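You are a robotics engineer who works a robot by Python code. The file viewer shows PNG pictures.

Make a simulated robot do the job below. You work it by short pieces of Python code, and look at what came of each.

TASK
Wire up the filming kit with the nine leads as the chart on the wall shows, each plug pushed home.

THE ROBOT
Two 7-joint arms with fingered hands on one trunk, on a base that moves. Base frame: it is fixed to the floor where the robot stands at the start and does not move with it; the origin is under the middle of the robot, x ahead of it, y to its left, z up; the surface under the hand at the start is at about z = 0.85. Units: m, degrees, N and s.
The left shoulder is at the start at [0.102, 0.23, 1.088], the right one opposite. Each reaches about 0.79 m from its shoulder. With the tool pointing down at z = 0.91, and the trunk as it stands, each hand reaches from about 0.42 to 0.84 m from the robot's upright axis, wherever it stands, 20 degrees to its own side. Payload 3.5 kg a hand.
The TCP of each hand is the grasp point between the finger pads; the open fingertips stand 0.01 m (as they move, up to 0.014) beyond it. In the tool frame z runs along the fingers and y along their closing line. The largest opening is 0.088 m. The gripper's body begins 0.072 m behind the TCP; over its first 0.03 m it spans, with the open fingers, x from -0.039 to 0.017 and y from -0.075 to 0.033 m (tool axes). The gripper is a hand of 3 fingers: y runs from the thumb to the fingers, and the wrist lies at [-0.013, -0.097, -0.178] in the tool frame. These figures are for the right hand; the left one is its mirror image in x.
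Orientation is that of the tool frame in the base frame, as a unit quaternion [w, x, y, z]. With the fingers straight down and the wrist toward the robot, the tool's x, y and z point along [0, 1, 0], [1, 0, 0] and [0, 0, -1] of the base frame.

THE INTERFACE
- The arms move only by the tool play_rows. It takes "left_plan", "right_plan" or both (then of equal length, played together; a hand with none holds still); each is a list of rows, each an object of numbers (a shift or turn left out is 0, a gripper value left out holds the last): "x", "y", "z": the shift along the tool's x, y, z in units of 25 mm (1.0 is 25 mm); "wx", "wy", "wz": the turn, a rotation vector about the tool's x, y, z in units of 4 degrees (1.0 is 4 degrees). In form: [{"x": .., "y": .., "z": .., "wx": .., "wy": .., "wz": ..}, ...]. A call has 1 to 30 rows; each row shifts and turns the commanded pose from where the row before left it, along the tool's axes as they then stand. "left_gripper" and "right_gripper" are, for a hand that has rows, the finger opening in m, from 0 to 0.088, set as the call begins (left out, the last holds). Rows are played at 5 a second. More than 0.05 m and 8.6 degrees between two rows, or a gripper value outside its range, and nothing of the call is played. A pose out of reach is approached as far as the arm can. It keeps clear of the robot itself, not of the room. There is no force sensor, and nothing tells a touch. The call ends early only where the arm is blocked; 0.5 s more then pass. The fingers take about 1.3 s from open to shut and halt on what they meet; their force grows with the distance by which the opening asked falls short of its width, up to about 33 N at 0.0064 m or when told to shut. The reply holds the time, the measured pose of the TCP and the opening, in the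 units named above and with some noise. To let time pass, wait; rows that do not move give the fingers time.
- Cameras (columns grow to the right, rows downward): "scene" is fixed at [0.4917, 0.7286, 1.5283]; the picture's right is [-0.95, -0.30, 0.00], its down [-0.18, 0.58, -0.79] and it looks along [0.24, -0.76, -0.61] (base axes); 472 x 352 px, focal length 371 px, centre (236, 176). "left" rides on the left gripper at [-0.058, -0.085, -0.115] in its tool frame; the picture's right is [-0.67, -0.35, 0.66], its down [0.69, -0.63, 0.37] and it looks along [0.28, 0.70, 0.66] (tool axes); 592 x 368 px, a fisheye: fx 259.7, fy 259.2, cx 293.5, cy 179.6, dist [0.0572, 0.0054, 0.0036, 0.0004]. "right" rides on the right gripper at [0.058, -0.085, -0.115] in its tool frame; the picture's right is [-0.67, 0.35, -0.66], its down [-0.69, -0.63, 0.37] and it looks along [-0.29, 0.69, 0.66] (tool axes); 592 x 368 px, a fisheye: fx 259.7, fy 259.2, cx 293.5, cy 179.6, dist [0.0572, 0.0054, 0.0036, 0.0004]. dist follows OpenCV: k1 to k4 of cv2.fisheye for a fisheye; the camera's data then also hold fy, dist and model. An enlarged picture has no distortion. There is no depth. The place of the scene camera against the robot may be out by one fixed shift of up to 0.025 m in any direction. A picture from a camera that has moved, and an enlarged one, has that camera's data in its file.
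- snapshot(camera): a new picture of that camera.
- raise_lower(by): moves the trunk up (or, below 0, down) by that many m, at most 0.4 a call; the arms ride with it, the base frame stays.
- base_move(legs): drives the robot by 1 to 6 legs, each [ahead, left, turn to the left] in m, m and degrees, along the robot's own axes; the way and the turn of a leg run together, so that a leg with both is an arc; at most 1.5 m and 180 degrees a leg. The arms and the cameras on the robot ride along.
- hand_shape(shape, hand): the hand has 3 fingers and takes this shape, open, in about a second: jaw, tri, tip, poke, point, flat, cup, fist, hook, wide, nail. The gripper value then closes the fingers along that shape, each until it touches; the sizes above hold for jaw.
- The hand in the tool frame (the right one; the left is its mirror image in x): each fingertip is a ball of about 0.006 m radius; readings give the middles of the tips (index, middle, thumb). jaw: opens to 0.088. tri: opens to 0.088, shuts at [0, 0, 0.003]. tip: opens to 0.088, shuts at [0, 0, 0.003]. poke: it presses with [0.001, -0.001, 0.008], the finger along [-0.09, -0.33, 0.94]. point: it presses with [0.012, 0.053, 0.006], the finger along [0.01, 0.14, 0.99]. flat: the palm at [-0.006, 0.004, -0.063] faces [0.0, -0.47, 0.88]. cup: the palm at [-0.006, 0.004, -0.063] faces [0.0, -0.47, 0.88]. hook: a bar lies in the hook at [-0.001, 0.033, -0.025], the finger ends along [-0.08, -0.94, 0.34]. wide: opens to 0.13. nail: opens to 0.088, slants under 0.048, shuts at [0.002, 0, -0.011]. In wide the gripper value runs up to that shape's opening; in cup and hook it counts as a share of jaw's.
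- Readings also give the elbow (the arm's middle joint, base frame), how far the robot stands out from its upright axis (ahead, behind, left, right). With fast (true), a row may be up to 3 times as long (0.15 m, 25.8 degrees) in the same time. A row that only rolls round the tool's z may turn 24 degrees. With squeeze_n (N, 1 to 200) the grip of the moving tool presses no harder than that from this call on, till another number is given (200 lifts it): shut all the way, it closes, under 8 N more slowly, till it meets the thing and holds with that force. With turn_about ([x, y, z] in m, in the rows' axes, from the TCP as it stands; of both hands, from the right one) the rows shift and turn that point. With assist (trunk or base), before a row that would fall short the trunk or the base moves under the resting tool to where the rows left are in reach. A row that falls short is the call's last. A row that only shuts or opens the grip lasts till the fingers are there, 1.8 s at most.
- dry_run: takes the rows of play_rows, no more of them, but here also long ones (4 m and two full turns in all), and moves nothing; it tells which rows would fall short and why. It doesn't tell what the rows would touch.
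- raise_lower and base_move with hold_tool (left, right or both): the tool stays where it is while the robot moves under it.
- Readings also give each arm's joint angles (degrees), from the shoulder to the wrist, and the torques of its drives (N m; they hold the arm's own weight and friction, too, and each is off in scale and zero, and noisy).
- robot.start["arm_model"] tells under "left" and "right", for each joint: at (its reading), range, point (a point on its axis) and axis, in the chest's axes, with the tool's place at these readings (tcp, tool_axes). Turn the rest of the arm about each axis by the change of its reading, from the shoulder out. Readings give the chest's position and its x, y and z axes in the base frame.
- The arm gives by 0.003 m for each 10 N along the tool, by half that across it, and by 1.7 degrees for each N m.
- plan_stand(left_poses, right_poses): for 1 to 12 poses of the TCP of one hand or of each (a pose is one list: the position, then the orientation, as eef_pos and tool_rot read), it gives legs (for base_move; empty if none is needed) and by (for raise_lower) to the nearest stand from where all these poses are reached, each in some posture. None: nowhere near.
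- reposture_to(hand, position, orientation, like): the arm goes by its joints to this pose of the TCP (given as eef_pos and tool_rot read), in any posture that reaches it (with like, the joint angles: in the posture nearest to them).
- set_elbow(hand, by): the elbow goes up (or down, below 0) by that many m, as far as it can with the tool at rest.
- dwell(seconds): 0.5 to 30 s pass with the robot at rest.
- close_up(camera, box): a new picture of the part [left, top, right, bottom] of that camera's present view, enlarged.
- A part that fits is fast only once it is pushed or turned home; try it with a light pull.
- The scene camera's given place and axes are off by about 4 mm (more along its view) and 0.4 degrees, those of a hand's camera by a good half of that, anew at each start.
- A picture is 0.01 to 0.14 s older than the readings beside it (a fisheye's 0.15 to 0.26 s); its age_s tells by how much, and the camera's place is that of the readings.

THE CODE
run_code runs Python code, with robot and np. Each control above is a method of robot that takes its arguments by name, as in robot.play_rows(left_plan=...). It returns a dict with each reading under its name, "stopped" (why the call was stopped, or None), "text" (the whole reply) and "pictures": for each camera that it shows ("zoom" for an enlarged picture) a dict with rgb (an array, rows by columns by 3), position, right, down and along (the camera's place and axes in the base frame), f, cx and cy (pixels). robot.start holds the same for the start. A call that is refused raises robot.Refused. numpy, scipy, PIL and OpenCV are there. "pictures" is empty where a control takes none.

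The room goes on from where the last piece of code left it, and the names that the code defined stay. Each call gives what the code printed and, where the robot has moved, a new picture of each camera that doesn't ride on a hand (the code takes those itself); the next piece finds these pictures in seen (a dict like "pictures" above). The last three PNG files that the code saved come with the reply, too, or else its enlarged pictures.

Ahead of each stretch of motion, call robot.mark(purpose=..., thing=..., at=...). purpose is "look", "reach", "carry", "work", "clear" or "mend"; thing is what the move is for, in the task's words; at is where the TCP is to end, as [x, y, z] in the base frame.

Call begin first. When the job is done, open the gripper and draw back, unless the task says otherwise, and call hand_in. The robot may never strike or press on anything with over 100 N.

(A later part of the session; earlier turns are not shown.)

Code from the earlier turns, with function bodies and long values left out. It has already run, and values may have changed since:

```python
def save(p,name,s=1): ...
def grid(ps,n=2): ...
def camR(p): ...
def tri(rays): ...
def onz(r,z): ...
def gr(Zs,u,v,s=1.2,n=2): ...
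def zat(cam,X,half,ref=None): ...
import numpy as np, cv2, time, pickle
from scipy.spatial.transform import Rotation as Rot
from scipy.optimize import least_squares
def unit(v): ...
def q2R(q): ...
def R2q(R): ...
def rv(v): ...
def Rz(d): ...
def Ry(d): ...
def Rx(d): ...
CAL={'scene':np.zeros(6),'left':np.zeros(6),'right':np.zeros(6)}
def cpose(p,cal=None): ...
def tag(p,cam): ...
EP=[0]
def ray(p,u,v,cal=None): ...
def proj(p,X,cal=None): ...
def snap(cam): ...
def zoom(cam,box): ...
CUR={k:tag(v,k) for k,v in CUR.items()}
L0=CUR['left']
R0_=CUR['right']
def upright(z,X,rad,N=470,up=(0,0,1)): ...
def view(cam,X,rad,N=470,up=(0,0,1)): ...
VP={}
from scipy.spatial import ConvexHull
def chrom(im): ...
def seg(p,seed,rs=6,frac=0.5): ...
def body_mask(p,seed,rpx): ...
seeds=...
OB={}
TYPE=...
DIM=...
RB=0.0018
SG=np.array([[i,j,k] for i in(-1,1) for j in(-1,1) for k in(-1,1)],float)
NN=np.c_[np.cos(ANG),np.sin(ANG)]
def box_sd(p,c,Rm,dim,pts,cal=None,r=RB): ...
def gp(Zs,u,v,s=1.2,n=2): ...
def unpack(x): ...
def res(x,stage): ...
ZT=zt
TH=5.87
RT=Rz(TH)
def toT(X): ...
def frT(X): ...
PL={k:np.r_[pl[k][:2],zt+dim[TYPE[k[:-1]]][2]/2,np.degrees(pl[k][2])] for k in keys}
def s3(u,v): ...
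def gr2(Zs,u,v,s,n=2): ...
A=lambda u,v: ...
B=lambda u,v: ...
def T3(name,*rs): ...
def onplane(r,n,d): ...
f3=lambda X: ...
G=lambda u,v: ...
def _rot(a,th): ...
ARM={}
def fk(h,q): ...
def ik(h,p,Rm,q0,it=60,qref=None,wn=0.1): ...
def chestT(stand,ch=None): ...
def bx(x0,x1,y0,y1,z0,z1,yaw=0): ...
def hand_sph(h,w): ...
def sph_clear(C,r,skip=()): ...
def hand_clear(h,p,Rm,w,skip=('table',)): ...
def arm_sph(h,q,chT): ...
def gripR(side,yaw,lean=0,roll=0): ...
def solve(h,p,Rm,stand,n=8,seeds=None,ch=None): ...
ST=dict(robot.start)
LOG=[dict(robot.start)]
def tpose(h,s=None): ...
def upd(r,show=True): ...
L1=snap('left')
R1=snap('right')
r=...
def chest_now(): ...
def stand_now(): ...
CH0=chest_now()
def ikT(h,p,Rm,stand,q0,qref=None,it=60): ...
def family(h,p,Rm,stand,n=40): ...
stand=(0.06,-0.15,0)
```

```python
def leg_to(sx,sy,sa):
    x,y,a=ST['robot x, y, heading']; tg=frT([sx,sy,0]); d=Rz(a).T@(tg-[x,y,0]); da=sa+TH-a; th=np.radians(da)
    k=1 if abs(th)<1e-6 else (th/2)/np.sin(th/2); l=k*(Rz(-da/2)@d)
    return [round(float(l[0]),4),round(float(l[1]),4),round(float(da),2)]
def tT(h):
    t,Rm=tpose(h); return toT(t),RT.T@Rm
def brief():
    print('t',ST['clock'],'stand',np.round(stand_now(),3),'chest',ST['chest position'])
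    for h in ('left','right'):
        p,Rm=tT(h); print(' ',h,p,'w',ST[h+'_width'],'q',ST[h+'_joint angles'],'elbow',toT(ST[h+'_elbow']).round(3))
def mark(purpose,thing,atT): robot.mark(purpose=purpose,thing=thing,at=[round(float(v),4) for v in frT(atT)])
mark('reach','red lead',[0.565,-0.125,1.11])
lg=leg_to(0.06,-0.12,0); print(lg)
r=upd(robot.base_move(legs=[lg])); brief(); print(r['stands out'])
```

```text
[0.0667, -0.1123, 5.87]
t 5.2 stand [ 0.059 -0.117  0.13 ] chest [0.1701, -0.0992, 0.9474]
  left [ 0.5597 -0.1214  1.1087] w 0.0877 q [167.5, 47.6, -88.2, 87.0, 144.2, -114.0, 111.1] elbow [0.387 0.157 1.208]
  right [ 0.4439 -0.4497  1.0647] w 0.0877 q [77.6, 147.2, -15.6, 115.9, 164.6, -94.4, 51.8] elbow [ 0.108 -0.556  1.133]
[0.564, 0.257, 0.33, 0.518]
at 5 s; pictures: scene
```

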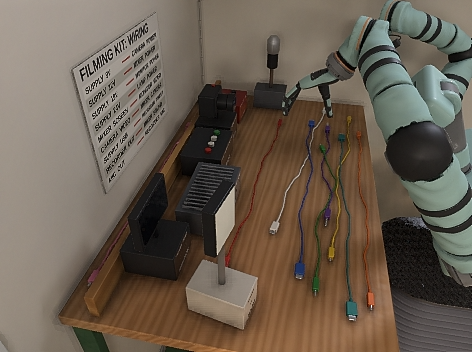

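```python
from scipy.spatial.transform import Slerp
from scipy.ndimage import gaussian_filter1d
def mkpath(way,vmax=0.04,wmax=7.0,blend=0.03,acc=0.016,n=None):
    """way: list of (p,R) incl. start. Smooth poses at 5 Hz (without the start)."""
    Ps=np.array([w[0] for w in way]); Rs=Rot.from_matrix([w[1] for w in way])
    k=vmax/np.radians(wmax)
    seg_=[max(np.linalg.norm(Ps[i+1]-Ps[i]),k*(Rs[i].inv()*Rs[i+1]).magnitude(),1e-6) for i in range(len(way)-1)]
    s=np.r_[0,np.cumsum(seg_)]; M=max(40,int(s[-1]/0.001)); u=np.linspace(0,s[-1],M)
    P=np.array([np.interp(u,s,Ps[:,j]) for j in range(3)]).T; Q=Slerp(s,Rs)(u).as_quat()
    for i in range(1,M):
        if Q[i]@Q[i-1]<0: Q[i]*=-1
    if len(way)>2 and blend>0:
        sg=blend/2/(s[-1]/M); m=min(M-1,int(4*sg)+1)
        def sm(A):
            E=np.vstack([2*A[0]-A[m:0:-1],A,2*A[-1]-A[-2:-m-2:-1]]); return gaussian_filter1d(E,sg,axis=0)[m:-m]
        P=sm(P);Q=sm(Q); P[0]=Ps[0];P[-1]=Ps[-1]
    Q/=np.linalg.norm(Q,axis=1)[:,None]; RR=Rot.from_quat(Q)
    ds=np.maximum(np.linalg.norm(np.diff(P,axis=0),axis=1),k*(RR[:-1].inv()*RR[1:]).magnitude()); S=np.r_[0,np.cumsum(ds)]
    def prof(N): i=np.arange(N); return np.minimum(vmax,acc*(np.minimum(i,N-1-i)+0.6))
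    N=1
    while prof(N).sum()<S[-1]: N+=1
    if n: N=max(N,n)
    v=prof(N); sk=np.cumsum(v)/v.sum()*S[-1]; idx=np.interp(sk,S+np.arange(M)*1e-12,np.arange(M)); idx[-1]=M-1
    sl=Slerp(np.arange(M),RR); out=[(np.array([np.interp(i,np.arange(M),P[:,j]) for j in range(3)]),sl(min(i,M-1)).as_matrix()) for i in idx]
    out[-1]=(Ps[-1],way[-1][1]); return out
def torows(start,path):
    rows=[];p,Rm=start
    for q,Q in path:
        d=Rm.T@(q-p)/0.025; w=Rot.from_matrix(Rm.T@Q).as_rotvec(degrees=True)/4
        rows.append(dict(zip(('x','y','z','wx','wy','wz'),[round(float(v),5) for v in (*d,*w)]))); p,Rm=q,Q
    return rows
def simul(h,path,w,q0=None,stand=None,verbose=True,skip=('table',)):
    stand=stand_now() if stand is None else stand; q=np.radians(ST[h+'_joint angles']) if q0 is None else q0; c=chestT(stand); lo,hi=ARM[h]['rng'].T
    wh=(9,);wa=(9,);we=0;mm=(999,)
    for i,(p,Rm) in enumerate(path):
        q,e=ikT(h,p,Rm,stand,q,it=25); C,r,P=arm_sph(h,q,c); we=max(we,e)
        wa=min(wa,sph_clear(C,r)+(i,)); wh=min(wh,hand_clear(h,p,Rm,w,skip)+(i,)); mg=np.degrees(np.minimum(q-lo,hi-q)); mm=min(mm,(round(mg.min()),int(mg.argmin())+1,i))
    if verbose: print(h,len(path),'rows; hand',wh,'arm',wa,'ikerr',round(we,4),'margin',mm,'q',np.degrees(q).round(0),'elbow',P[3].round(3))
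    return q
CMD={}
def sync(h=None):
    for hh in ([h] if h else ('left','right')): CMD[hh]=tT(hh)
def play(paths,grip=None,dry=False,**kw):
    N=max(len(p) for p in paths.values()); grip=grip or {}
    rows={h:torows(CMD[h],p)+[{'x':0.0}]*(N-len(p)) for h,p in paths.items()}
    if dry:
        r=robot.dry_run(**{h+'_plan':v[:30] for h,v in rows.items()}); print('DRY',r['text'][:420].split('fingertips')[0]); return r
    for i in range(0,N,30):
        a={h+'_plan':v[i:i+30] for h,v in rows.items()}
        if i==0: a.update({h+'_gripper':float(g) for h,g in grip.items()})
        r=upd(robot.play_rows(**a,**kw))
        if r.get('stopped'): sync(); return r
    for h,p in paths.items(): CMD[h]=p[-1]
    ex=[l for l in r['text'].split('\n') if ':' not in l]
    if ex: print('NOTE',ex)
    return r
def err(h):
    p,Rm=tT(h); return (p-CMD[h][0]).round(4)*1000,Rot.from_matrix(Rm@CMD[h][1].T).as_rotvec(degrees=True).round(2)
def grasp_pose(side,c,yaw,typ,lean=11,back=0.0215,zt=None,tipz=0.0070):
    """c: centre of the plug's body (bench frame)"""
    Rm=gripR(side,yaw,lean); tip=np.array([c[0],c[1],(ZT if zt is None else zt)+tipz])+Rz(yaw)@[DIM[typ][0]/2-back,0,0]
    return tip-Rm@[0,0,0.003],Rm
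PT={k:np.r_[toT(v[:3]),v[3]-TH] for k,v in PL.items()}
sync(); CH0=chest_now()
gp_,gR=grasp_pose('L',PT['redL'],PT['redL'][3],'dc')
hov=(gp_+[0,0,0.06],gR)
path=mkpath([CMD['left'],(gp_+[-0.02,-0.03,0.13],gR),hov])
simul('left',path,0.04); play({'left':path},dry=True)
print(gp_,hand_clear('left',gp_,gR,0.035))
```

```text
left 12 rows; hand (0.0425, 'lampP', 36, 11) arm (0.0539, 'lampP', 11, 11) ikerr 0.0002 margin (4, 1, 0) q [129.  81. -85. 104. 105. -91.  73.] elbow [0.403 0.331 1.062]
DRY every row is in reach
left 
[0.7015 0.1431 0.8581] (0.0361, 'supply', 7)
at 5 s; pictures: scene
```

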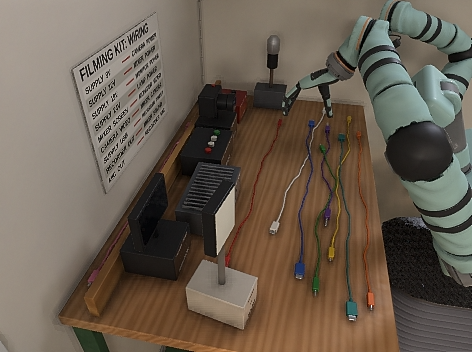

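```python
gpR,gRR=grasp_pose('R',PT['redR'],PT['redR'][3],'dc')
pathR=mkpath([CMD['right'],(gpR+[-0.02,0.01,0.12],gRR),(gpR+[0,0,0.06],gRR)],n=len(path))
simul('right',pathR,0.04); play({'right':pathR},dry=True)
mark('reach','red lead',hov[0])
r=play({'left':path,'right':pathR},{'left':0.04,'right':0.04}); brief(); print(err('left'),err('right')); print(ST['left_fingertips'],ST['right_fingertips'])
a=snap('left');b=snap('right'); save(np.vstack([a['rgb'],b['rgb']]),'a.png',1.8)
```

```text
right 12 rows; hand (0.0985, 'rec', 3, 11) arm (0.0927, 'table', 0, 0) ikerr 0.0001 margin (1, 2, 0) q [ 13. 135.  11. 101. 118. -59.  49.] elbow [ 0.284 -0.562  1.134]
DRY every row is in reach
right 
t 8.7 stand [ 0.059 -0.117  0.13 ] chest [0.1707, -0.0975, 0.9466]
  left [0.7005 0.143  0.9195] w 0.0391 q [118.3, 80.0, -69.0, 104.1, 105.6, -100.5, 75.7] elbow [0.41  0.336 1.034]
  right [ 0.6492 -0.5131  0.9195] w 0.0392 q [13.9, 131.5, 14.6, 101.9, 116.6, -64.7, 51.6] elbow [ 0.277 -0.574  1.121]
(array([-1. , -0.1,  1.4]), array([-0.03,  0.05,  0.07])) (array([-4.4, -0.2,  1.4]), array([ 0.06,  0.12, -0.25]))
[[-0.0045, 0.0263, 0.0031], [0.0084, 0.0258, 0.0023], [0.0004, -0.0271, 0.0024]] [[0.0047, 0.0263, 0.003], [-0.0096, 0.0265, 0.0026], [0.0004, -0.027, 0.0022]]
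at 9 s; pictures: scene, a.png
```

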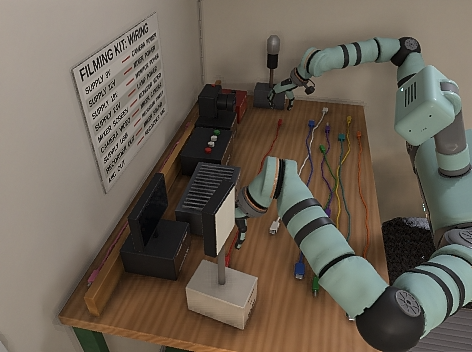

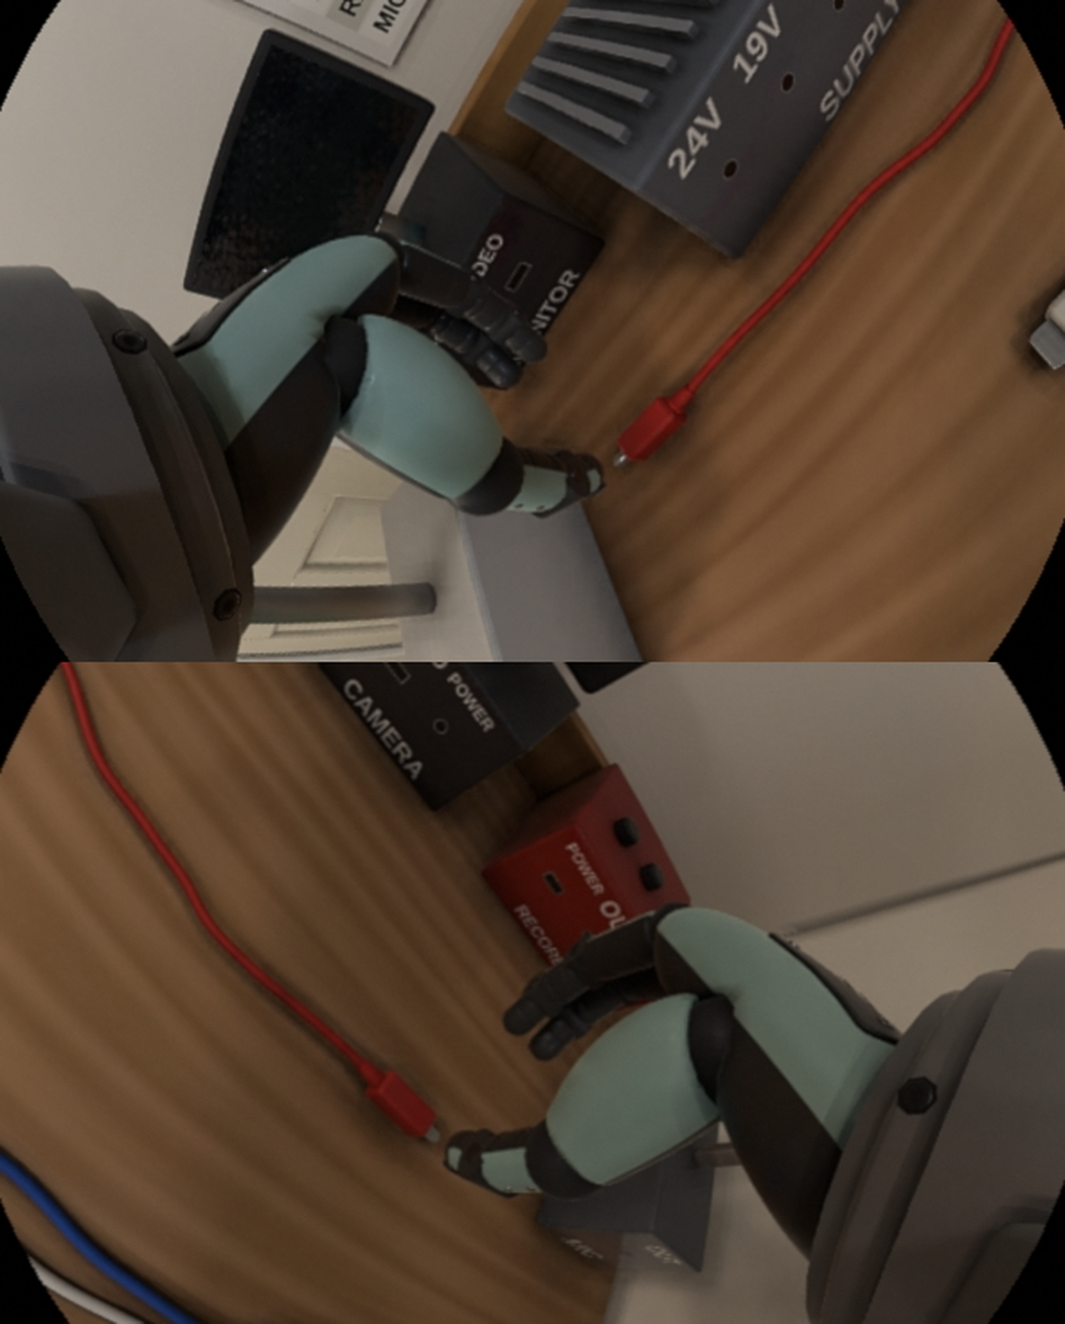

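```python
def cpose(p,cal=None):
    c=(CAL if cal is None else cal)[p['cam']]
    R0=RT.T@p['R0']; Rc=R0@rv(c[3:])
    return RT.T@p['t0']+R0@c[:3], Rc@p['Rv']
from scipy.ndimage import map_coordinates
PIN={'dc':(0.0055,0.0055,0.0095),'j3':(0.0035,0.0035,0.014),'j6':(0.00635,0.00635,0.028),'usb':(0.012,0.0045,0.011),'hd':(0.0139,0.0045,0.0095)}
def outline(p,c,Rm,dim,step=4,r=RB):
    C=c+(SG*(np.array(dim)/2-r))@Rm.T; uv=proj(p,C); t,Rc=cpose(p); rp=r*p['f']/((C-t)@Rc[:,2])
    pts=(uv[:,None]+rp[:,None,None]*NN[None,::10]).reshape(-1,2); V=pts[ConvexHull(pts).vertices]; V=np.vstack([V,V[:1]])
    s=np.r_[0,np.cumsum(np.linalg.norm(np.diff(V,axis=0),axis=1))]; u=np.arange(0,s[-1],step)
    f=lambda u_:np.c_[np.interp(u_%s[-1],s,V[:,0]),np.interp(u_%s[-1],s,V[:,1])]
    P=f(u); T_=f(u+1.5)-f(u-1.5); T_/=np.linalg.norm(T_,axis=1)[:,None]; return P,np.c_[T_[:,1],-T_[:,0]]
COL={}
def plugness(p,col):
    c=chrom(p['rgb']); c0=COL[col,p['cam']] if (col,p['cam']) in COL else COL[col,'right']
    wood=np.array([0.49,0.32,0.19]); grey=np.array([0.345,0.335,0.32]); cy=np.array([0.28,0.36,0.36])
    d0=np.linalg.norm(c-c0,axis=-1); others=[wood,cy]+([grey] if col!='white' else [])
    d1=np.min([np.linalg.norm(c-o,axis=-1) for o in others],0)
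    a=d1/(d0+d1+1e-6)
    if col=='white':
        g=cv2.GaussianBlur(p['rgb'].astype(np.float32),(0,0),0.8).mean(-1); a=np.minimum(a,g/np.percentile(g[a>0.5],90)*1.15)
    return a
def edge_pts(p,A,P,Nn,sr):
    s=np.arange(-sr-6,sr+6.01,0.5); X=P[:,None]+s[None,:,None]*Nn[:,None]; co=[X[...,1],X[...,0]]
    a=map_coordinates(A,co,order=1,mode='nearest'); rgb=np.stack([map_coordinates(p['rgb'][...,k].astype(np.float32),co,order=1,mode='nearest') for k in range(3)],-1)
    H,W=A.shape; out=[]; nn=[]
    for i in range(len(P)):
        if not(3<P[i,0]<W-3 and 3<P[i,1]<H-3): continue
        js=[j for j in np.where((a[i,:-1]>=0.5)&(a[i,1:]<0.5))[0] if 10<=j<len(s)-10 and a[i,j-8:j-2].min()>0.5 and a[i,j+4:j+10].max()<0.5]
        if not js: continue
        j=min(js,key=lambda j:abs(s[j])); ci=rgb[i,j-9:j-5].mean(0); co_=rgb[i,j+6:j+10].mean(0)
        if co_.sum()<6: continue
        e=ci-co_; b=(rgb[i,j-6:j+8]-co_)@e/(e@e+1e-6); ks=np.where((b[:-1]>=0.5)&(b[1:]<0.5))[0]
        if len(ks)==0: continue
        k=ks[np.abs(ks-6).argmin()]; ss=s[j-6+k]+0.5*(b[k]-0.5)/(b[k]-b[k+1]); out.append(P[i]+ss*Nn[i]); nn.append(Nn[i])
    return np.array(out).reshape(-1,2)
def fitplug(views,col,c,Rm,sig,srs=(0.004,0.002,0.001,0.0006),dim=None,freedim=False,axes=None,masks=None):
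    """sig: prior sigmas (3 shifts m, 3 turns deg) along `axes` (default: plug axes) about the initial pose"""
    D0=np.array(DIM[TYPE[col]] if dim is None else dim); ax=Rm if axes is None else axes; sig=np.r_[sig[:3],np.radians(sig[3:])]
    As=[plugness(p,col) for p in views]; x=np.zeros(9)
    pose=lambda x:(c+ax@x[:3],rv(ax@x[3:6])@Rm,D0+x[6:])
    sc=[np.linalg.norm(cpose(p)[0]-c)/p['f'] for p in views]
    for sr in srs:
        cc,RR,D=pose(x); E=[edge_pts(p,A,*outline(p,cc,RR,D),sr/s_) for p,A,s_ in zip(views,As,sc)]
        if masks is not None: E=[e if m is None else e[m(e)] for e,m in zip(E,masks)]
        fs=max(sr/6,0.00012)
        def res(x):
            cc,RR,D=pose(x); r=[]
            for p,e,s_ in zip(views,E,sc):
                if len(e):
                    d=box_sd(p,cc,RR,D,e)*s_; f_=max(fs,0.7*s_); r.append(np.sign(d)*np.sqrt(np.log1p((d/f_)**2))*0.5)
            return np.concatenate(r+[x[:6]/sig,x[6:]/(0.001 if freedim else 1e-6)])
        s=least_squares(res,x,x_scale=np.r_[[1e-3]*3,[0.03]*3,[1e-3]*3],max_nfev=25); x=s.x
    cc,RR,D=pose(x); info=[]
    for p,e,s_ in zip(views,E,sc):
        d=box_sd(p,cc,RR,D,e)*s_ if len(e) else np.zeros(1); info.append((len(e),int((np.abs(d)<0.0003).sum()),round(float(np.median(np.abs(d)))*1000,2)))
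    return dict(c=cc,R=RR,D=D,E=E,info=info,x=x,views=views,col=col)
def draw(p,F=None,E=None,pts=(),s=1):
    im=cv2.resize(p['rgb'],None,fx=s,fy=s,interpolation=cv2.INTER_CUBIC) if s!=1 else p['rgb'].copy()
    I=lambda q:tuple(np.round(((np.array(q)+.5)*s-.5)*16).astype(int).tolist())
    if F is not None:
        P,_=outline(p,F['c'],F['R'],F['D'],step=7)
        for q in P: cv2.circle(im,I(q),12,(0,255,255),-1,cv2.LINE_AA,4)
        w,h,l=PIN[TYPE[F['col']]]; f0=F['c']+F['R'][:,0]*F['D'][0]/2
        if w==h: th=np.linspace(0,2*np.pi,24); ring=np.c_[0*th,np.cos(th)*w/2,np.sin(th)*w/2]
        else: ring=np.array([[0,w/2,h/2],[0,-w/2,h/2],[0,-w/2,-h/2],[0,w/2,-h/2],[0,w/2,h/2]])
        uv=proj(p,f0+(ring+[l,0,0])@F['R'].T)
        for a,b in zip(uv[:-1],uv[1:]): cv2.line(im,I(a),I(b),(0,255,0),1,cv2.LINE_AA,4)
    if E is not None:
        for q in E: cv2.circle(im,I(q),10,(255,255,0),-1,cv2.LINE_AA,4)
    for X in pts:
        q=proj(p,X); cv2.line(im,I(q-[5,0]),I(q+[5,0]),(255,0,255),1,cv2.LINE_AA,4); cv2.line(im,I(q-[0,5]),I(q+[0,5]),(255,0,255),1,cv2.LINE_AA,4)
    return im
for cam in seeds:
    for k,s_ in seeds[cam].items():
        u,v=(np.array(s_)/0.8).astype(int); COL[k[:-1],cam]=np.median(chrom(VP[k,cam]['rgb'])[v-8:v+8,u-8:u+8].reshape(-1,3),0)
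def ypr(Rm): return Rot.from_matrix(Rm).as_euler('ZYX',degrees=True).round(2)
ims=[];HV={}
for h,k in (('left','redL'),('right','redR')):
    v=view(h,PT[k][:3],0.035,N=600); HV[k]=v
    F=fitplug([v],'red',PT[k][:3],Rz(PT[k][3]),[.005,.005,1e-5,.01,.01,10]); print(k,F['c'],ypr(F['R']),F['info'],'prior',PT[k])
    F2=fitplug([v],'red',F['c'],F['R'],[.005,.005,.01,.01,.01,10],srs=(0.001,0.0006),dim=[0.030,0.0125,0.012]); print('  free z',F2['c'],F2['info'])
    F3=fitplug([v],'red',F['c'],F['R'],[.005,.005,1e-5,.01,.01,10],srs=(0.001,0.0006),freedim=True); print('  free dim',F3['c'],F3['D'],F3['info'])
    ims.append(draw(v,F3,F3['E'][0])); HV[k,'F']=F3
    for c in ('left','right'):
        if (k,c) in OB: print('   tri with start',c,tri([(cpose(v)[0],unit(F3['c']-cpose(v)[0])),(cpose(VP[k,c])[0],unit(PT[k][:3]-cpose(VP[k,c])[0]))]))
save(grid(ims),'a.png',1.15)
```

```text
redL [0.701  0.1485 0.8542] [85.63  0.    0.  ] [(169, 155, 0.09)] prior [ 0.7019  0.1499  0.8542 86.0977]
  free z [0.6977 0.1454 0.8602] [(171, 149, 0.05)]
  free dim [0.7011 0.1485 0.8542] [0.0302 0.0129 0.0125] [(169, 169, 0.03)]
   tri with start right (array([0.6996, 0.1474, 0.8567]), [0.13, 0.13])
redR [ 0.6509 -0.5209  0.8542] [-94.27  -0.    -0.  ] [(170, 152, 0.14)] prior [  0.6532  -0.5198   0.8542 -93.5169]
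  free z [ 0.6485 -0.5179  0.8596] [(173, 167, 0.08)]
  free dim [ 0.651  -0.5209  0.8542] [0.0305 0.0129 0.0126] [(172, 170, 0.03)]
   tri with start left (array([ 0.6539, -0.5228,  0.8506]), [1.17, 1.17])
   tri with start right (array([ 0.6482, -0.5174,  0.86  ]), [0.32, 0.32])
at 9 s; pictures: a.png
```

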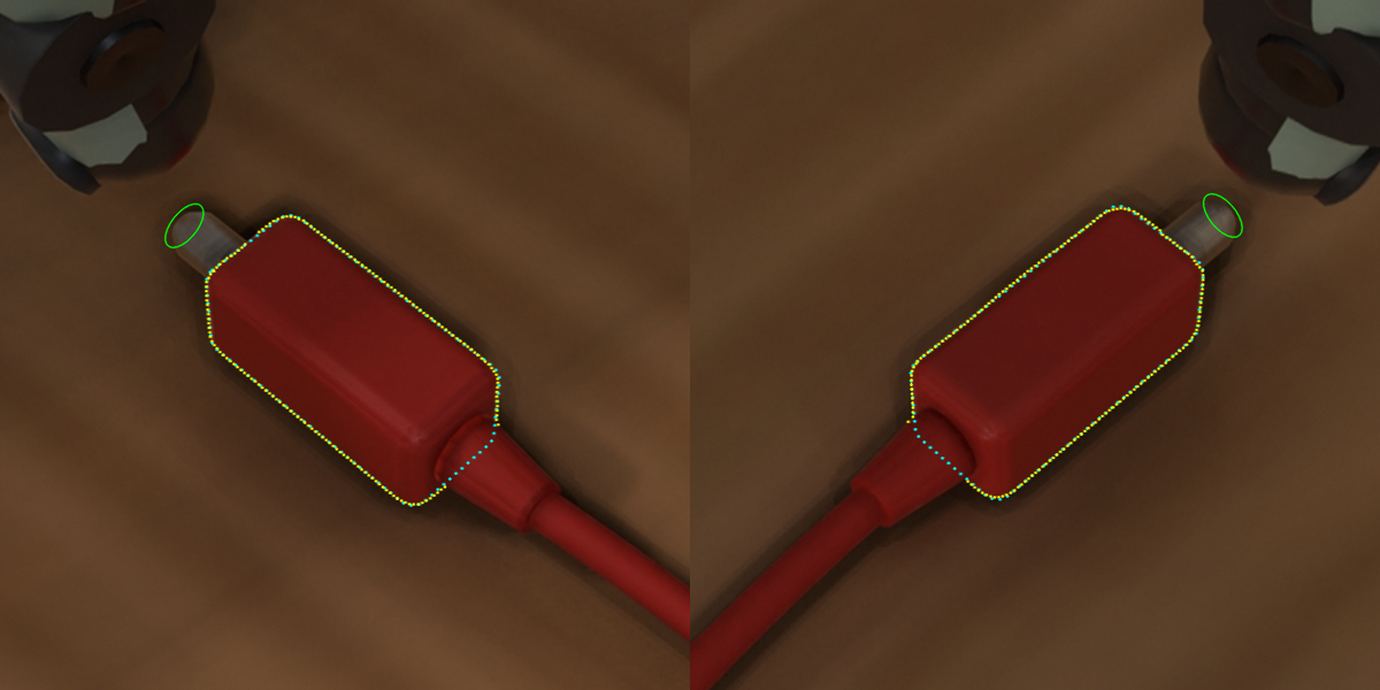

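```python
MH={'left':[],'right':[]}
def note_mount(h):
    p=CUR[h]; t,Rm=tpose(h,LOG[p['ep']] if h+'_eef_pos' in LOG[p['ep']] else ST); MH[h].append((Rm.T@(p['t0']-t),Rm.T@p['R0']))
for h,ps in (('left',(L0,L1,CUR['left'])),('right',(R0_,R1,CUR['right']))):
    for p in ps:
        t,Rm=tpose(h,LOG[p['ep']]); MH[h].append((Rm.T@(p['t0']-t),Rm.T@p['R0']))
def mount(h):
    t=np.mean([m[0] for m in MH[h]],0); Rm=Rot.from_matrix([m[1] for m in MH[h]]).mean().as_matrix(); return t,Rm
def tool_from_cam(h,p=None):
    """tool pose (bench frame) that goes with this picture's camera pose"""
    p=p or CUR[h]; t,Rm=mount(h); Rt=RT.T@p['R0']@Rm.T; return RT.T@p['t0']-Rt@t,Rt
def snaph(h):
    p=snap(h); note_mount(h); return p
for h in MH: print(h,[m[0].round(4) for m in MH[h]],tool_from_cam(h)[0],tT(h)[0])
ZT=0.8495; DIM['dc']=np.array([0.0301,0.0128,0.0124])
paths={}
for h,k,sd in (('left','redL','L'),('right','redR','R')):
    F=fitplug([HV[k]],'red',np.r_[HV[k,'F']['c'][:2],ZT+0.0062],HV[k,'F']['R'],[.005,.005,1e-5,.01,.01,10],srs=(0.002,0.001,0.0006))
    g,gR=grasp_pose(sd,F['c'],ypr(F['R'])[0],'dc'); tp,tR=tool_from_cam(h)
    d=g-tp; d[2]=g[2]-(tp[2]+tT(h)[0][2])/2
    print(k,F['c'],F['info'],d)
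    paths[h]=mkpath([CMD[h],(CMD[h][0]+d*[1,1,0.5],gR@tR.T@CMD[h][1]),(CMD[h][0]+d,gR@tR.T@CMD[h][1])],vmax=0.02,acc=0.008,blend=0.015); HV[k,'F']=F
mark('reach','red lead',paths['left'][-1][0])
r=play(paths,{'left':0.034,'right':0.034}); brief(); print(err('left'),err('right'))
ims=[]
for h,k in (('left','redL'),('right','redR')):
    snaph(h); v=view(h,HV[k,'F']['c'],0.04,N=600); HV[k,'g']=v
    F=fitplug([v],'red',HV[k,'F']['c'],HV[k,'F']['R'],[.003,.003,1e-5,.01,.01,5],srs=(0.002,0.001,0.0006))
    tp,tR=tool_from_cam(h); print(k,F['c'],F['info'],'in tool',tR.T@(F['c']-tp)*1000,ypr(tR.T@F['R']),tp)
    ims.append(draw(v,F,F['E'][0],pts=[tp+tR@t for t in ST[h+'_fingertips']])); HV[k,'Fg']=F
save(grid(ims),'a.png',1.15)
```

```text
left [array([-0.0571, -0.0866, -0.117 ]), array([-0.0581, -0.0851, -0.1173]), array([-0.0582, -0.0867, -0.1167])] [0.7    0.1428 0.9193] [0.7005 0.143  0.9195]
right [array([ 0.0561, -0.0836, -0.1157]), array([ 0.0582, -0.0842, -0.1163]), array([ 0.0585, -0.082 , -0.117 ])] [ 0.6506 -0.5123  0.9201] [ 0.6492 -0.5131  0.9195]
redL [0.7002 0.1478 0.8557] [(169, 169, 0.04)] [-0.0003 -0.002  -0.06  ]
redR [ 0.6503 -0.5201  0.8557] [(171, 170, 0.04)] [ 0.0002 -0.0008 -0.0604]
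t 10.2 stand [ 0.059 -0.117  0.13 ] chest [0.1701, -0.0967, 0.9456]
  left [0.7005 0.1405 0.861 ] w 0.0346 q [110.8, 80.4, -69.9, 108.7, 96.7, -93.3, 77.1] elbow [0.407 0.344 1.014]
  right [ 0.6502 -0.5139  0.8615] w 0.0339 q [8.1, 130.3, 12.5, 107.1, 105.1, -55.8, 57.3] elbow [ 0.288 -0.579  1.11 ]
(array([-0.6, -0.6,  2.9]), array([-0.11,  0.02,  0.04])) (array([-3.7, -0.1,  3.8]), array([ 0.15,  0.07, -0.04]))
redL [0.6998 0.1479 0.8557] [(102, 94, 0.12)] in tool [ 4.7382 -1.3044  6.1309] [  -0.93  -10.99 -179.81] [0.7007 0.142  0.8608]
redR [ 0.6508 -0.5203  0.8557] [(121, 119, 0.06)] in tool [-5.7139  1.5247  6.9719] [-179.17  -10.89  179.76] [ 0.6497 -0.5132  0.8615]
at 10 s; pictures: scene, a.png
```

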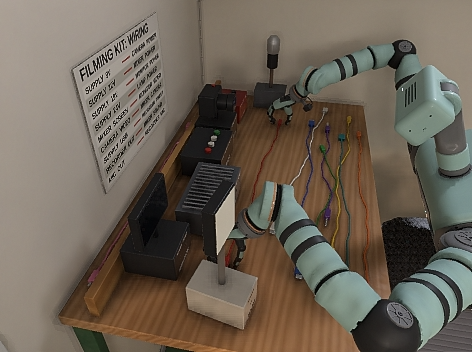

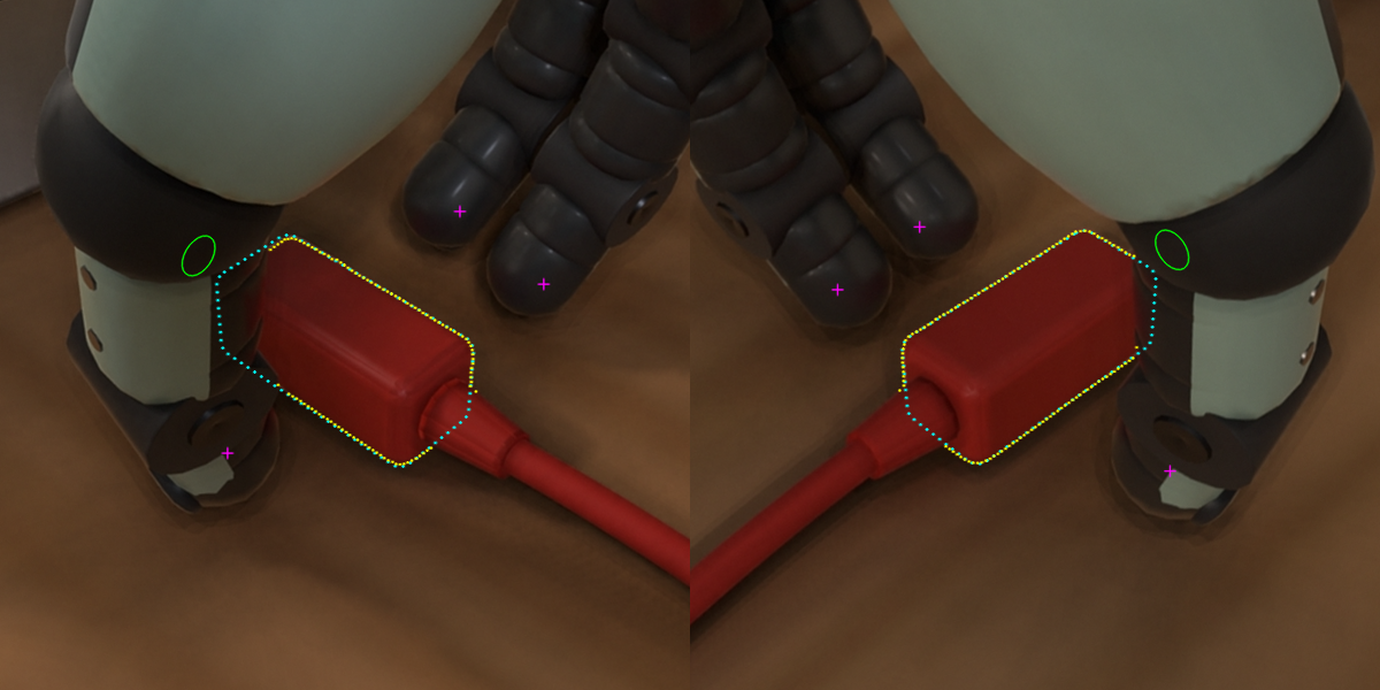

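```python
snap('scene'); ims=[]
for h,k in (('left','redL'),('right','redR')):
    for nm,v,F in (('hover',HV[k],HV[k,'F']),('grasp',HV[k,'g'],HV[k,'Fg'])):
        F2=fitplug([v],'red',F['c'],F['R'],[.01,.01,.01,.2,.2,5],srs=(0.001,0.0006,0.0006)); print(k,nm,F2['c'],F2['info'],'cam above plug',(cpose(v)[0]-F2['c']))
    v=view('scene',HV[k,'Fg']['c'],0.04,N=600); tp,tR=tT(h); ims.append(draw(v,HV[k,'Fg'],pts=[tp+tR@t for t in ST[h+'_fingertips']]))
    print(ST[h+'_fingertips'],LOG[-2][h+'_joint torques'],ST[h+'_joint torques'])
save(grid(ims),'a.png',1.15)
```

```text
redL hover [0.7002 0.1478 0.8557] [(169, 169, 0.04)] cam above plug [-0.0926 -0.0779  0.1674]
redL grasp [0.7015 0.149  0.8538] [(102, 101, 0.04)] cam above plug [-0.094  -0.0785  0.1108]
[[-0.0056, 0.0223, 0.0025], [0.009, 0.0233, 0.0024], [0.0003, -0.0235, 0.0027]] [8.33, 2.4, 4.92, -2.33, -0.47, 0.08, 0.04] [7.02, 3.84, 4.43, -1.58, -0.21, 0.06, -0.09]
redR hover [ 0.65   -0.5197  0.8565] [(172, 171, 0.03)] cam above plug [-0.0761  0.0913  0.167 ]
redR grasp [ 0.6506 -0.5201  0.8558] [(122, 121, 0.05)] cam above plug [-0.0784  0.0907  0.1088]
[[0.0048, 0.0232, 0.003], [-0.0089, 0.0236, 0.0039], [0.0, -0.0245, 0.0029]] [6.79, 7.39, 4.62, -3.43, -0.12, 0.13, 0.0] [5.26, 6.87, 3.98, -2.72, -0.15, -0.11, -0.02]
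at 10 s; pictures: a.png
```

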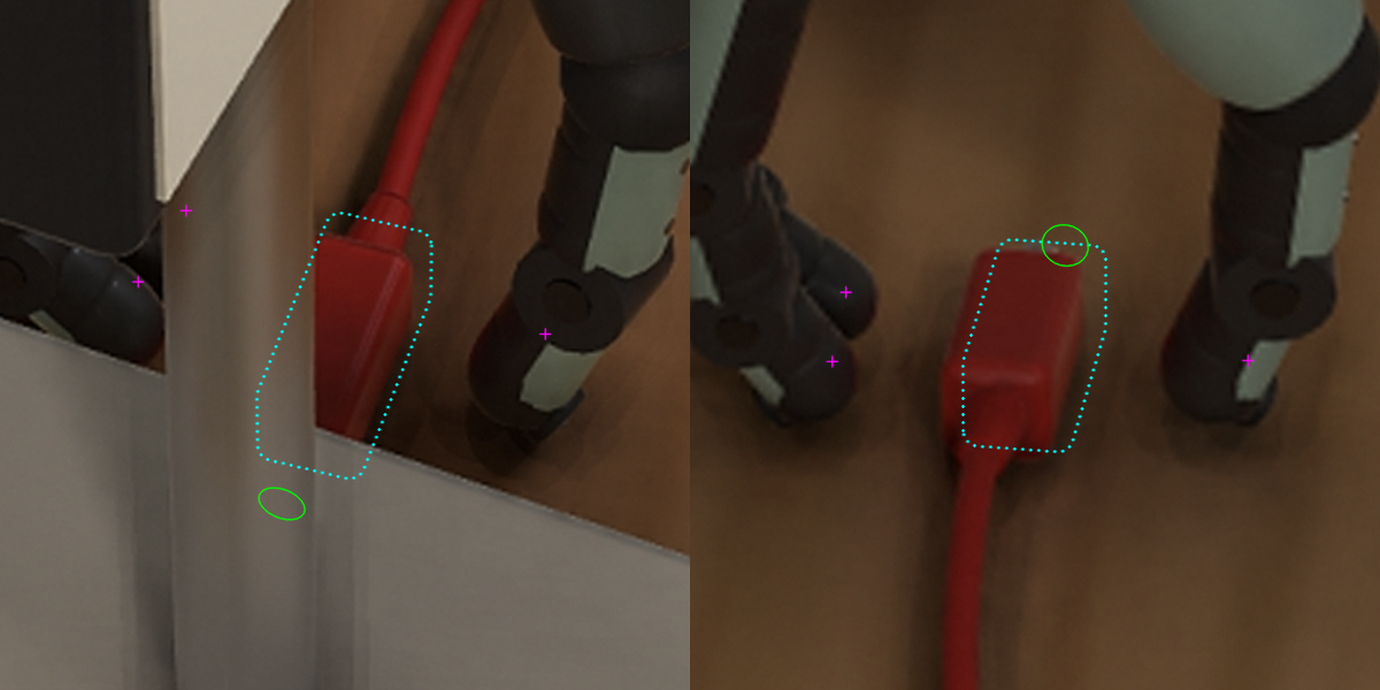

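```python
vh=HV['redR','g']; Fh=fitplug([vh],'red',HV['redR','Fg']['c'],HV['redR','Fg']['R'],[.01,.01,.01,.2,.2,5],srs=(0.001,0.0006))
vs=v; Fs=fitplug([vs],'red',Fh['c'],Fh['R'],[.005,.005,1e-5,.01,.01,.01]); off=Fh['c']-Fs['c']; print(off,Fs['info'])
def px(u,v,i=0,s=1.15,N=600): return ((u+.5)/s-.5-i*N,(v+.5)/s-.5)
tips=[]
for n,a,b in (('index',(845,281),(806,369)),('middle',(932,214),(825,287)),('thumb',(1165,468),(1215,371))):
    r1=ray(vh,*px(*a,1)); o,d=ray(vs,*px(*b,1)); X,e=tri([r1,(o+off,d)]); tips.append(X); print(n,Fh['R'].T@(X-Fh['c'])*1000,e)
def circ(im,p,X,r,off=0):
    q=proj(p,X-off); rp=r*p['f']/np.linalg.norm(X-off-cpose(p)[0]); cv2.circle(im,tuple(np.round(q*16).astype(int).tolist()),int(rp*16),(0,255,0),1,cv2.LINE_AA,4)
def gam(im,g=0.6): return (255*(im/255.)**g).astype(np.uint8)
i1=gam(vh['rgb']); i2=gam(vs['rgb'])
for X in tips: circ(i1,vh,X,0.006); circ(i2,vs,X,0.006,off)
save(grid([i1,i2]),'a.png',1.15)
```

```text
[-0.0024 -0.0027  0.    ] [(107, 75, 0.16)]
index [-9.2678 22.7016  1.3132] [0.04, 0.04]
middle [ 4.8581 22.6527  4.2028] [0.29, 0.29]
thumb [ -5.3038 -24.655    2.3359] [0.51, 0.51]
at 10 s; pictures: a.png
```

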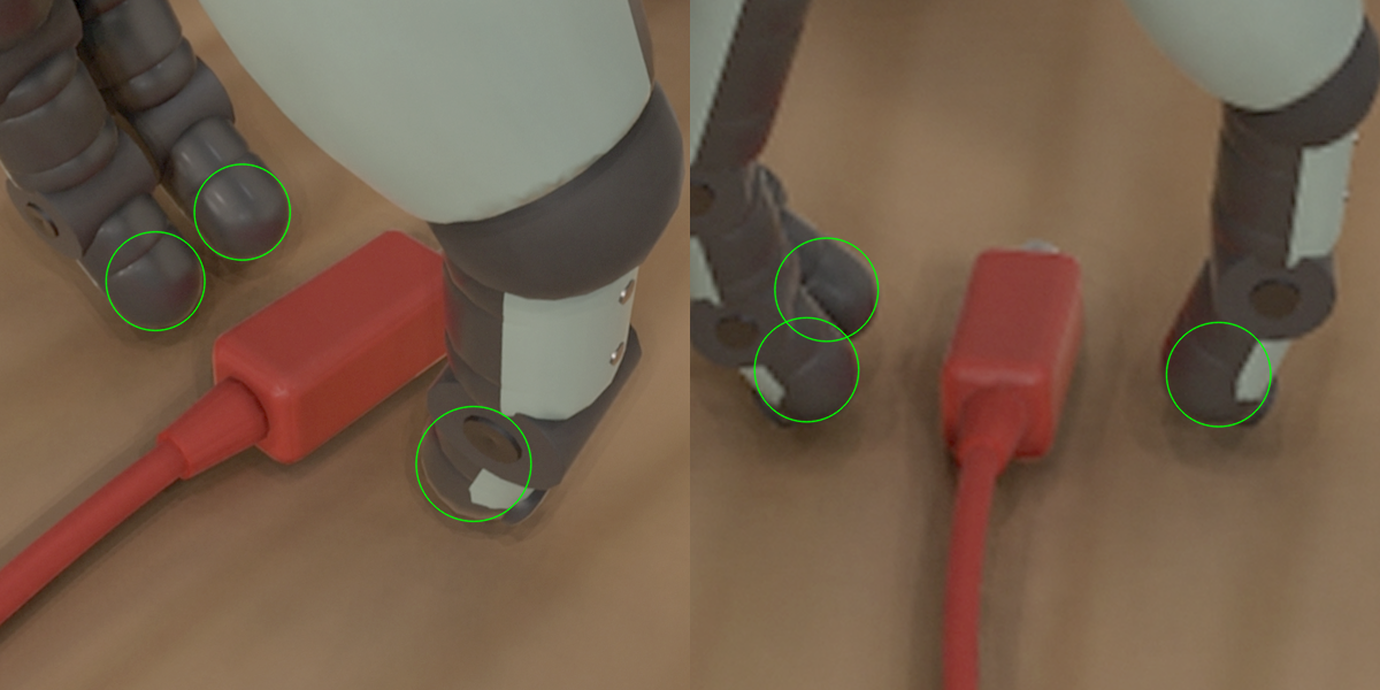

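```python
def shift(h,d,dR=None): 
    p,Rm=CMD[h]; return (p+np.array(d,float),Rm if dR is None else dR@Rm)
r=play({'left':[shift('left',[0,0,-0.0014])]*5,'right':[shift('right',[0,0,-0.0008])]*5},{'left':0.0,'right':0.0}); brief(); print(err('left'),err('right'))
ims=[]
for h,k in (('left','redL'),('right','redR')):
    snaph(h); v=view(h,HV[k,'F']['c'],0.04,N=600); HV[k,'c']=v
    F=fitplug([v],'red',HV[k,'Fg']['c'],HV[k,'Fg']['R'],[.004,.004,.003,5,5,5])
    tp,tR=tool_from_cam(h); print(k,F['c'],ypr(F['R']),F['info'],'in tool',tR.T@(F['c']-tp)*1000,ypr(tR.T@F['R']),tp, ST[h+'_fingertips'])
    ims.append(draw(v,F,F['E'][0],pts=[tp+tR@t for t in ST[h+'_fingertips']])); HV[k,'Fc']=F
snap('scene')
for h,k in (('left','redL'),('right','redR')): ims.append(gam(view('scene',HV[k,'Fc']['c']-off,0.04,N=600)['rgb']))
save(grid(ims),'a.png',1.0)
```

```text
t 11.7 stand [ 0.059 -0.117  0.13 ] chest [0.1698, -0.097, 0.9455]
  left [0.7001 0.1413 0.8617] w 0.0087 q [110.7, 80.5, -69.7, 108.7, 96.3, -93.0, 77.1] elbow [0.407 0.344 1.014]
  right [ 0.6523 -0.5127  0.8614] w 0.0111 q [7.6, 130.6, 12.8, 106.8, 104.9, -55.3, 57.3] elbow [ 0.29  -0.578  1.112]
(array([-1. ,  0.2,  5. ]), array([ 0.01, -0.48, -0.01])) (array([-1.5,  1. ,  4.5]), array([ 0.05, -0.15,  0.14]))
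redL [0.7021 0.1478 0.857 ] [88.26  3.54 -0.08] [(66, 64, 0.03)] in tool [5.9482 0.9288 6.4674] [  -2.53  -14.51 -179.19] [0.7006 0.1408 0.8622] [[-0.0052, 0.0133, 0.0036], [0.0093, 0.0098, 0.0036], [-0.0015, -0.0136, 0.0029]]
redR [ 0.65   -0.5202  0.855 ] [-97.83   4.17   0.53] [(66, 64, 0.02)] in tool [-5.4295 -1.131   6.4725] [-175.72  -14.94  179.44] [ 0.6515 -0.5137  0.8604] [[0.0045, 0.0133, 0.0036], [-0.0091, 0.01, 0.0031], [-0.0001, -0.0141, 0.0035]]
at 12 s; pictures: scene, a.png
```

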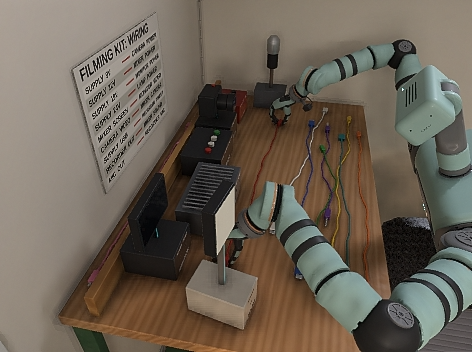

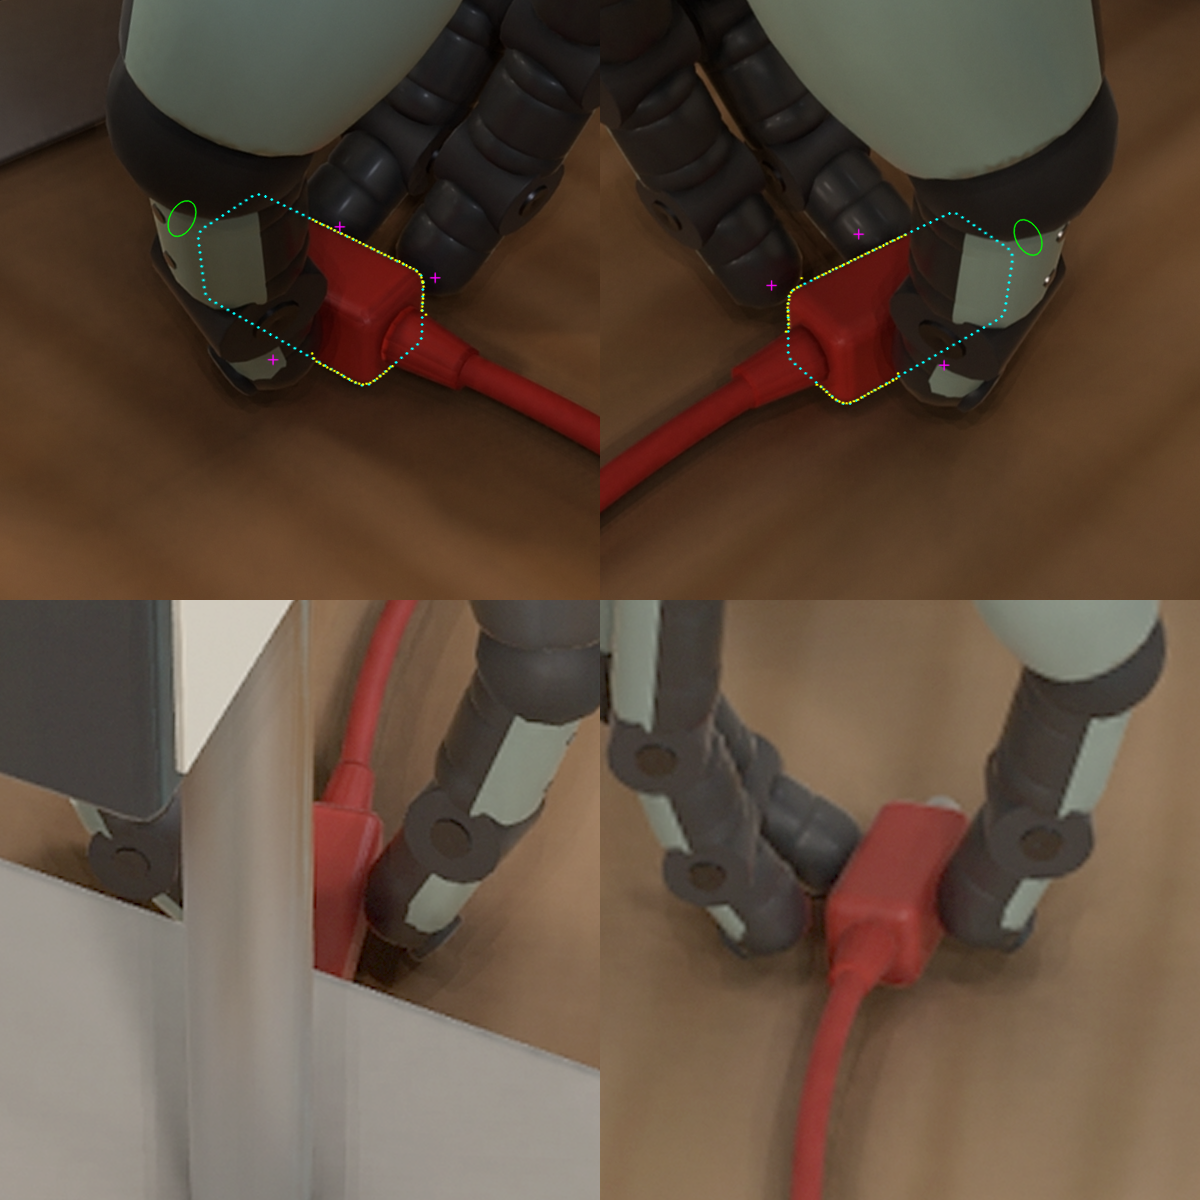

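```python
mark('carry','red lead',CMD['left'][0]+[0,0,0.035])
r=play({h:[shift(h,[0,0,z]) for z in (0.004,0.008,0.016,0.027,0.035,0.035)] for h in ('left','right')}); brief(); print(err('left'),err('right'))
ims=[];INH={}
def inhand_prior(h,F,tp,tR): return tR.T@(F['c']-tp),tR.T@F['R']
for h,k in (('left','redL'),('right','redR')):
    tp0,tR0=tool_from_cam(h,HV[k,'c']); ct,Rt=inhand_prior(h,HV[k,'Fc'],tp0,tR0)
    snaph(h); tp,tR=tool_from_cam(h); v=view(h,tp+tR@ct,0.04,N=600); HV[k,'l']=v
    F=fitplug([v],'red',tp+tR@ct,tR@Rt,[.004,.004,.003,8,8,8])
    print(k,F['c'],ypr(F['R']),F['info'],'in tool',tR.T@(F['c']-tp)*1000,ypr(tR.T@F['R']),tp, ST[h+'_fingertips'])
    ims.append(draw(v,F,F['E'][0],pts=[tp+tR@t for t in ST[h+'_fingertips']])); HV[k,'Fl']=F
snap('scene')
for h,k in (('left','redL'),('right','redR')): ims.append(gam(view('scene',HV[k,'Fl']['c']-off,0.04,N=600)['rgb']))
save(grid(ims),'a.png',1.0)
```

```text
t 13.2 stand [ 0.059 -0.117  0.13 ] chest [0.1708, -0.0986, 0.9452]
  left [0.7    0.1403 0.8947] w 0.0065 q [114.7, 80.2, -68.7, 106.3, 102.0, -97.6, 76.1] elbow [0.413 0.341 1.024]
  right [ 0.6507 -0.5128  0.8936] w 0.0072 q [12.2, 130.8, 13.1, 104.6, 111.9, -60.8, 53.9] elbow [ 0.28  -0.576  1.117]
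(array([-1.1, -0.7,  3. ]), array([ 0.08,  0.17, -0.03])) (array([-3.2,  0.9,  1.7]), array([-0.02,  0.09,  0.04]))
redL [0.7044 0.1503 0.8882] [84.64  4.27  1.2 ] [(61, 60, 0.03)] in tool [7.3643 2.2049 7.2218] [   1.    -15.27 -179.11] [0.7016 0.1419 0.8939] [[-0.0042, 0.0091, 0.0028], [0.0092, 0.0101, 0.0028], [0.0008, -0.0105, 0.0026]]
redR [ 0.6506 -0.5196  0.888 ] [-91.54   4.1   -2.6 ] [(65, 63, 0.04)] in tool [-6.1292 -0.2555  6.4592] [177.69 -14.99 177.92] [ 0.6514 -0.5124  0.8932] [[0.0044, 0.0081, 0.0034], [-0.0096, 0.0089, 0.0024], [0.0002, -0.0112, 0.0021]]
at 13 s; pictures: scene, a.png
```

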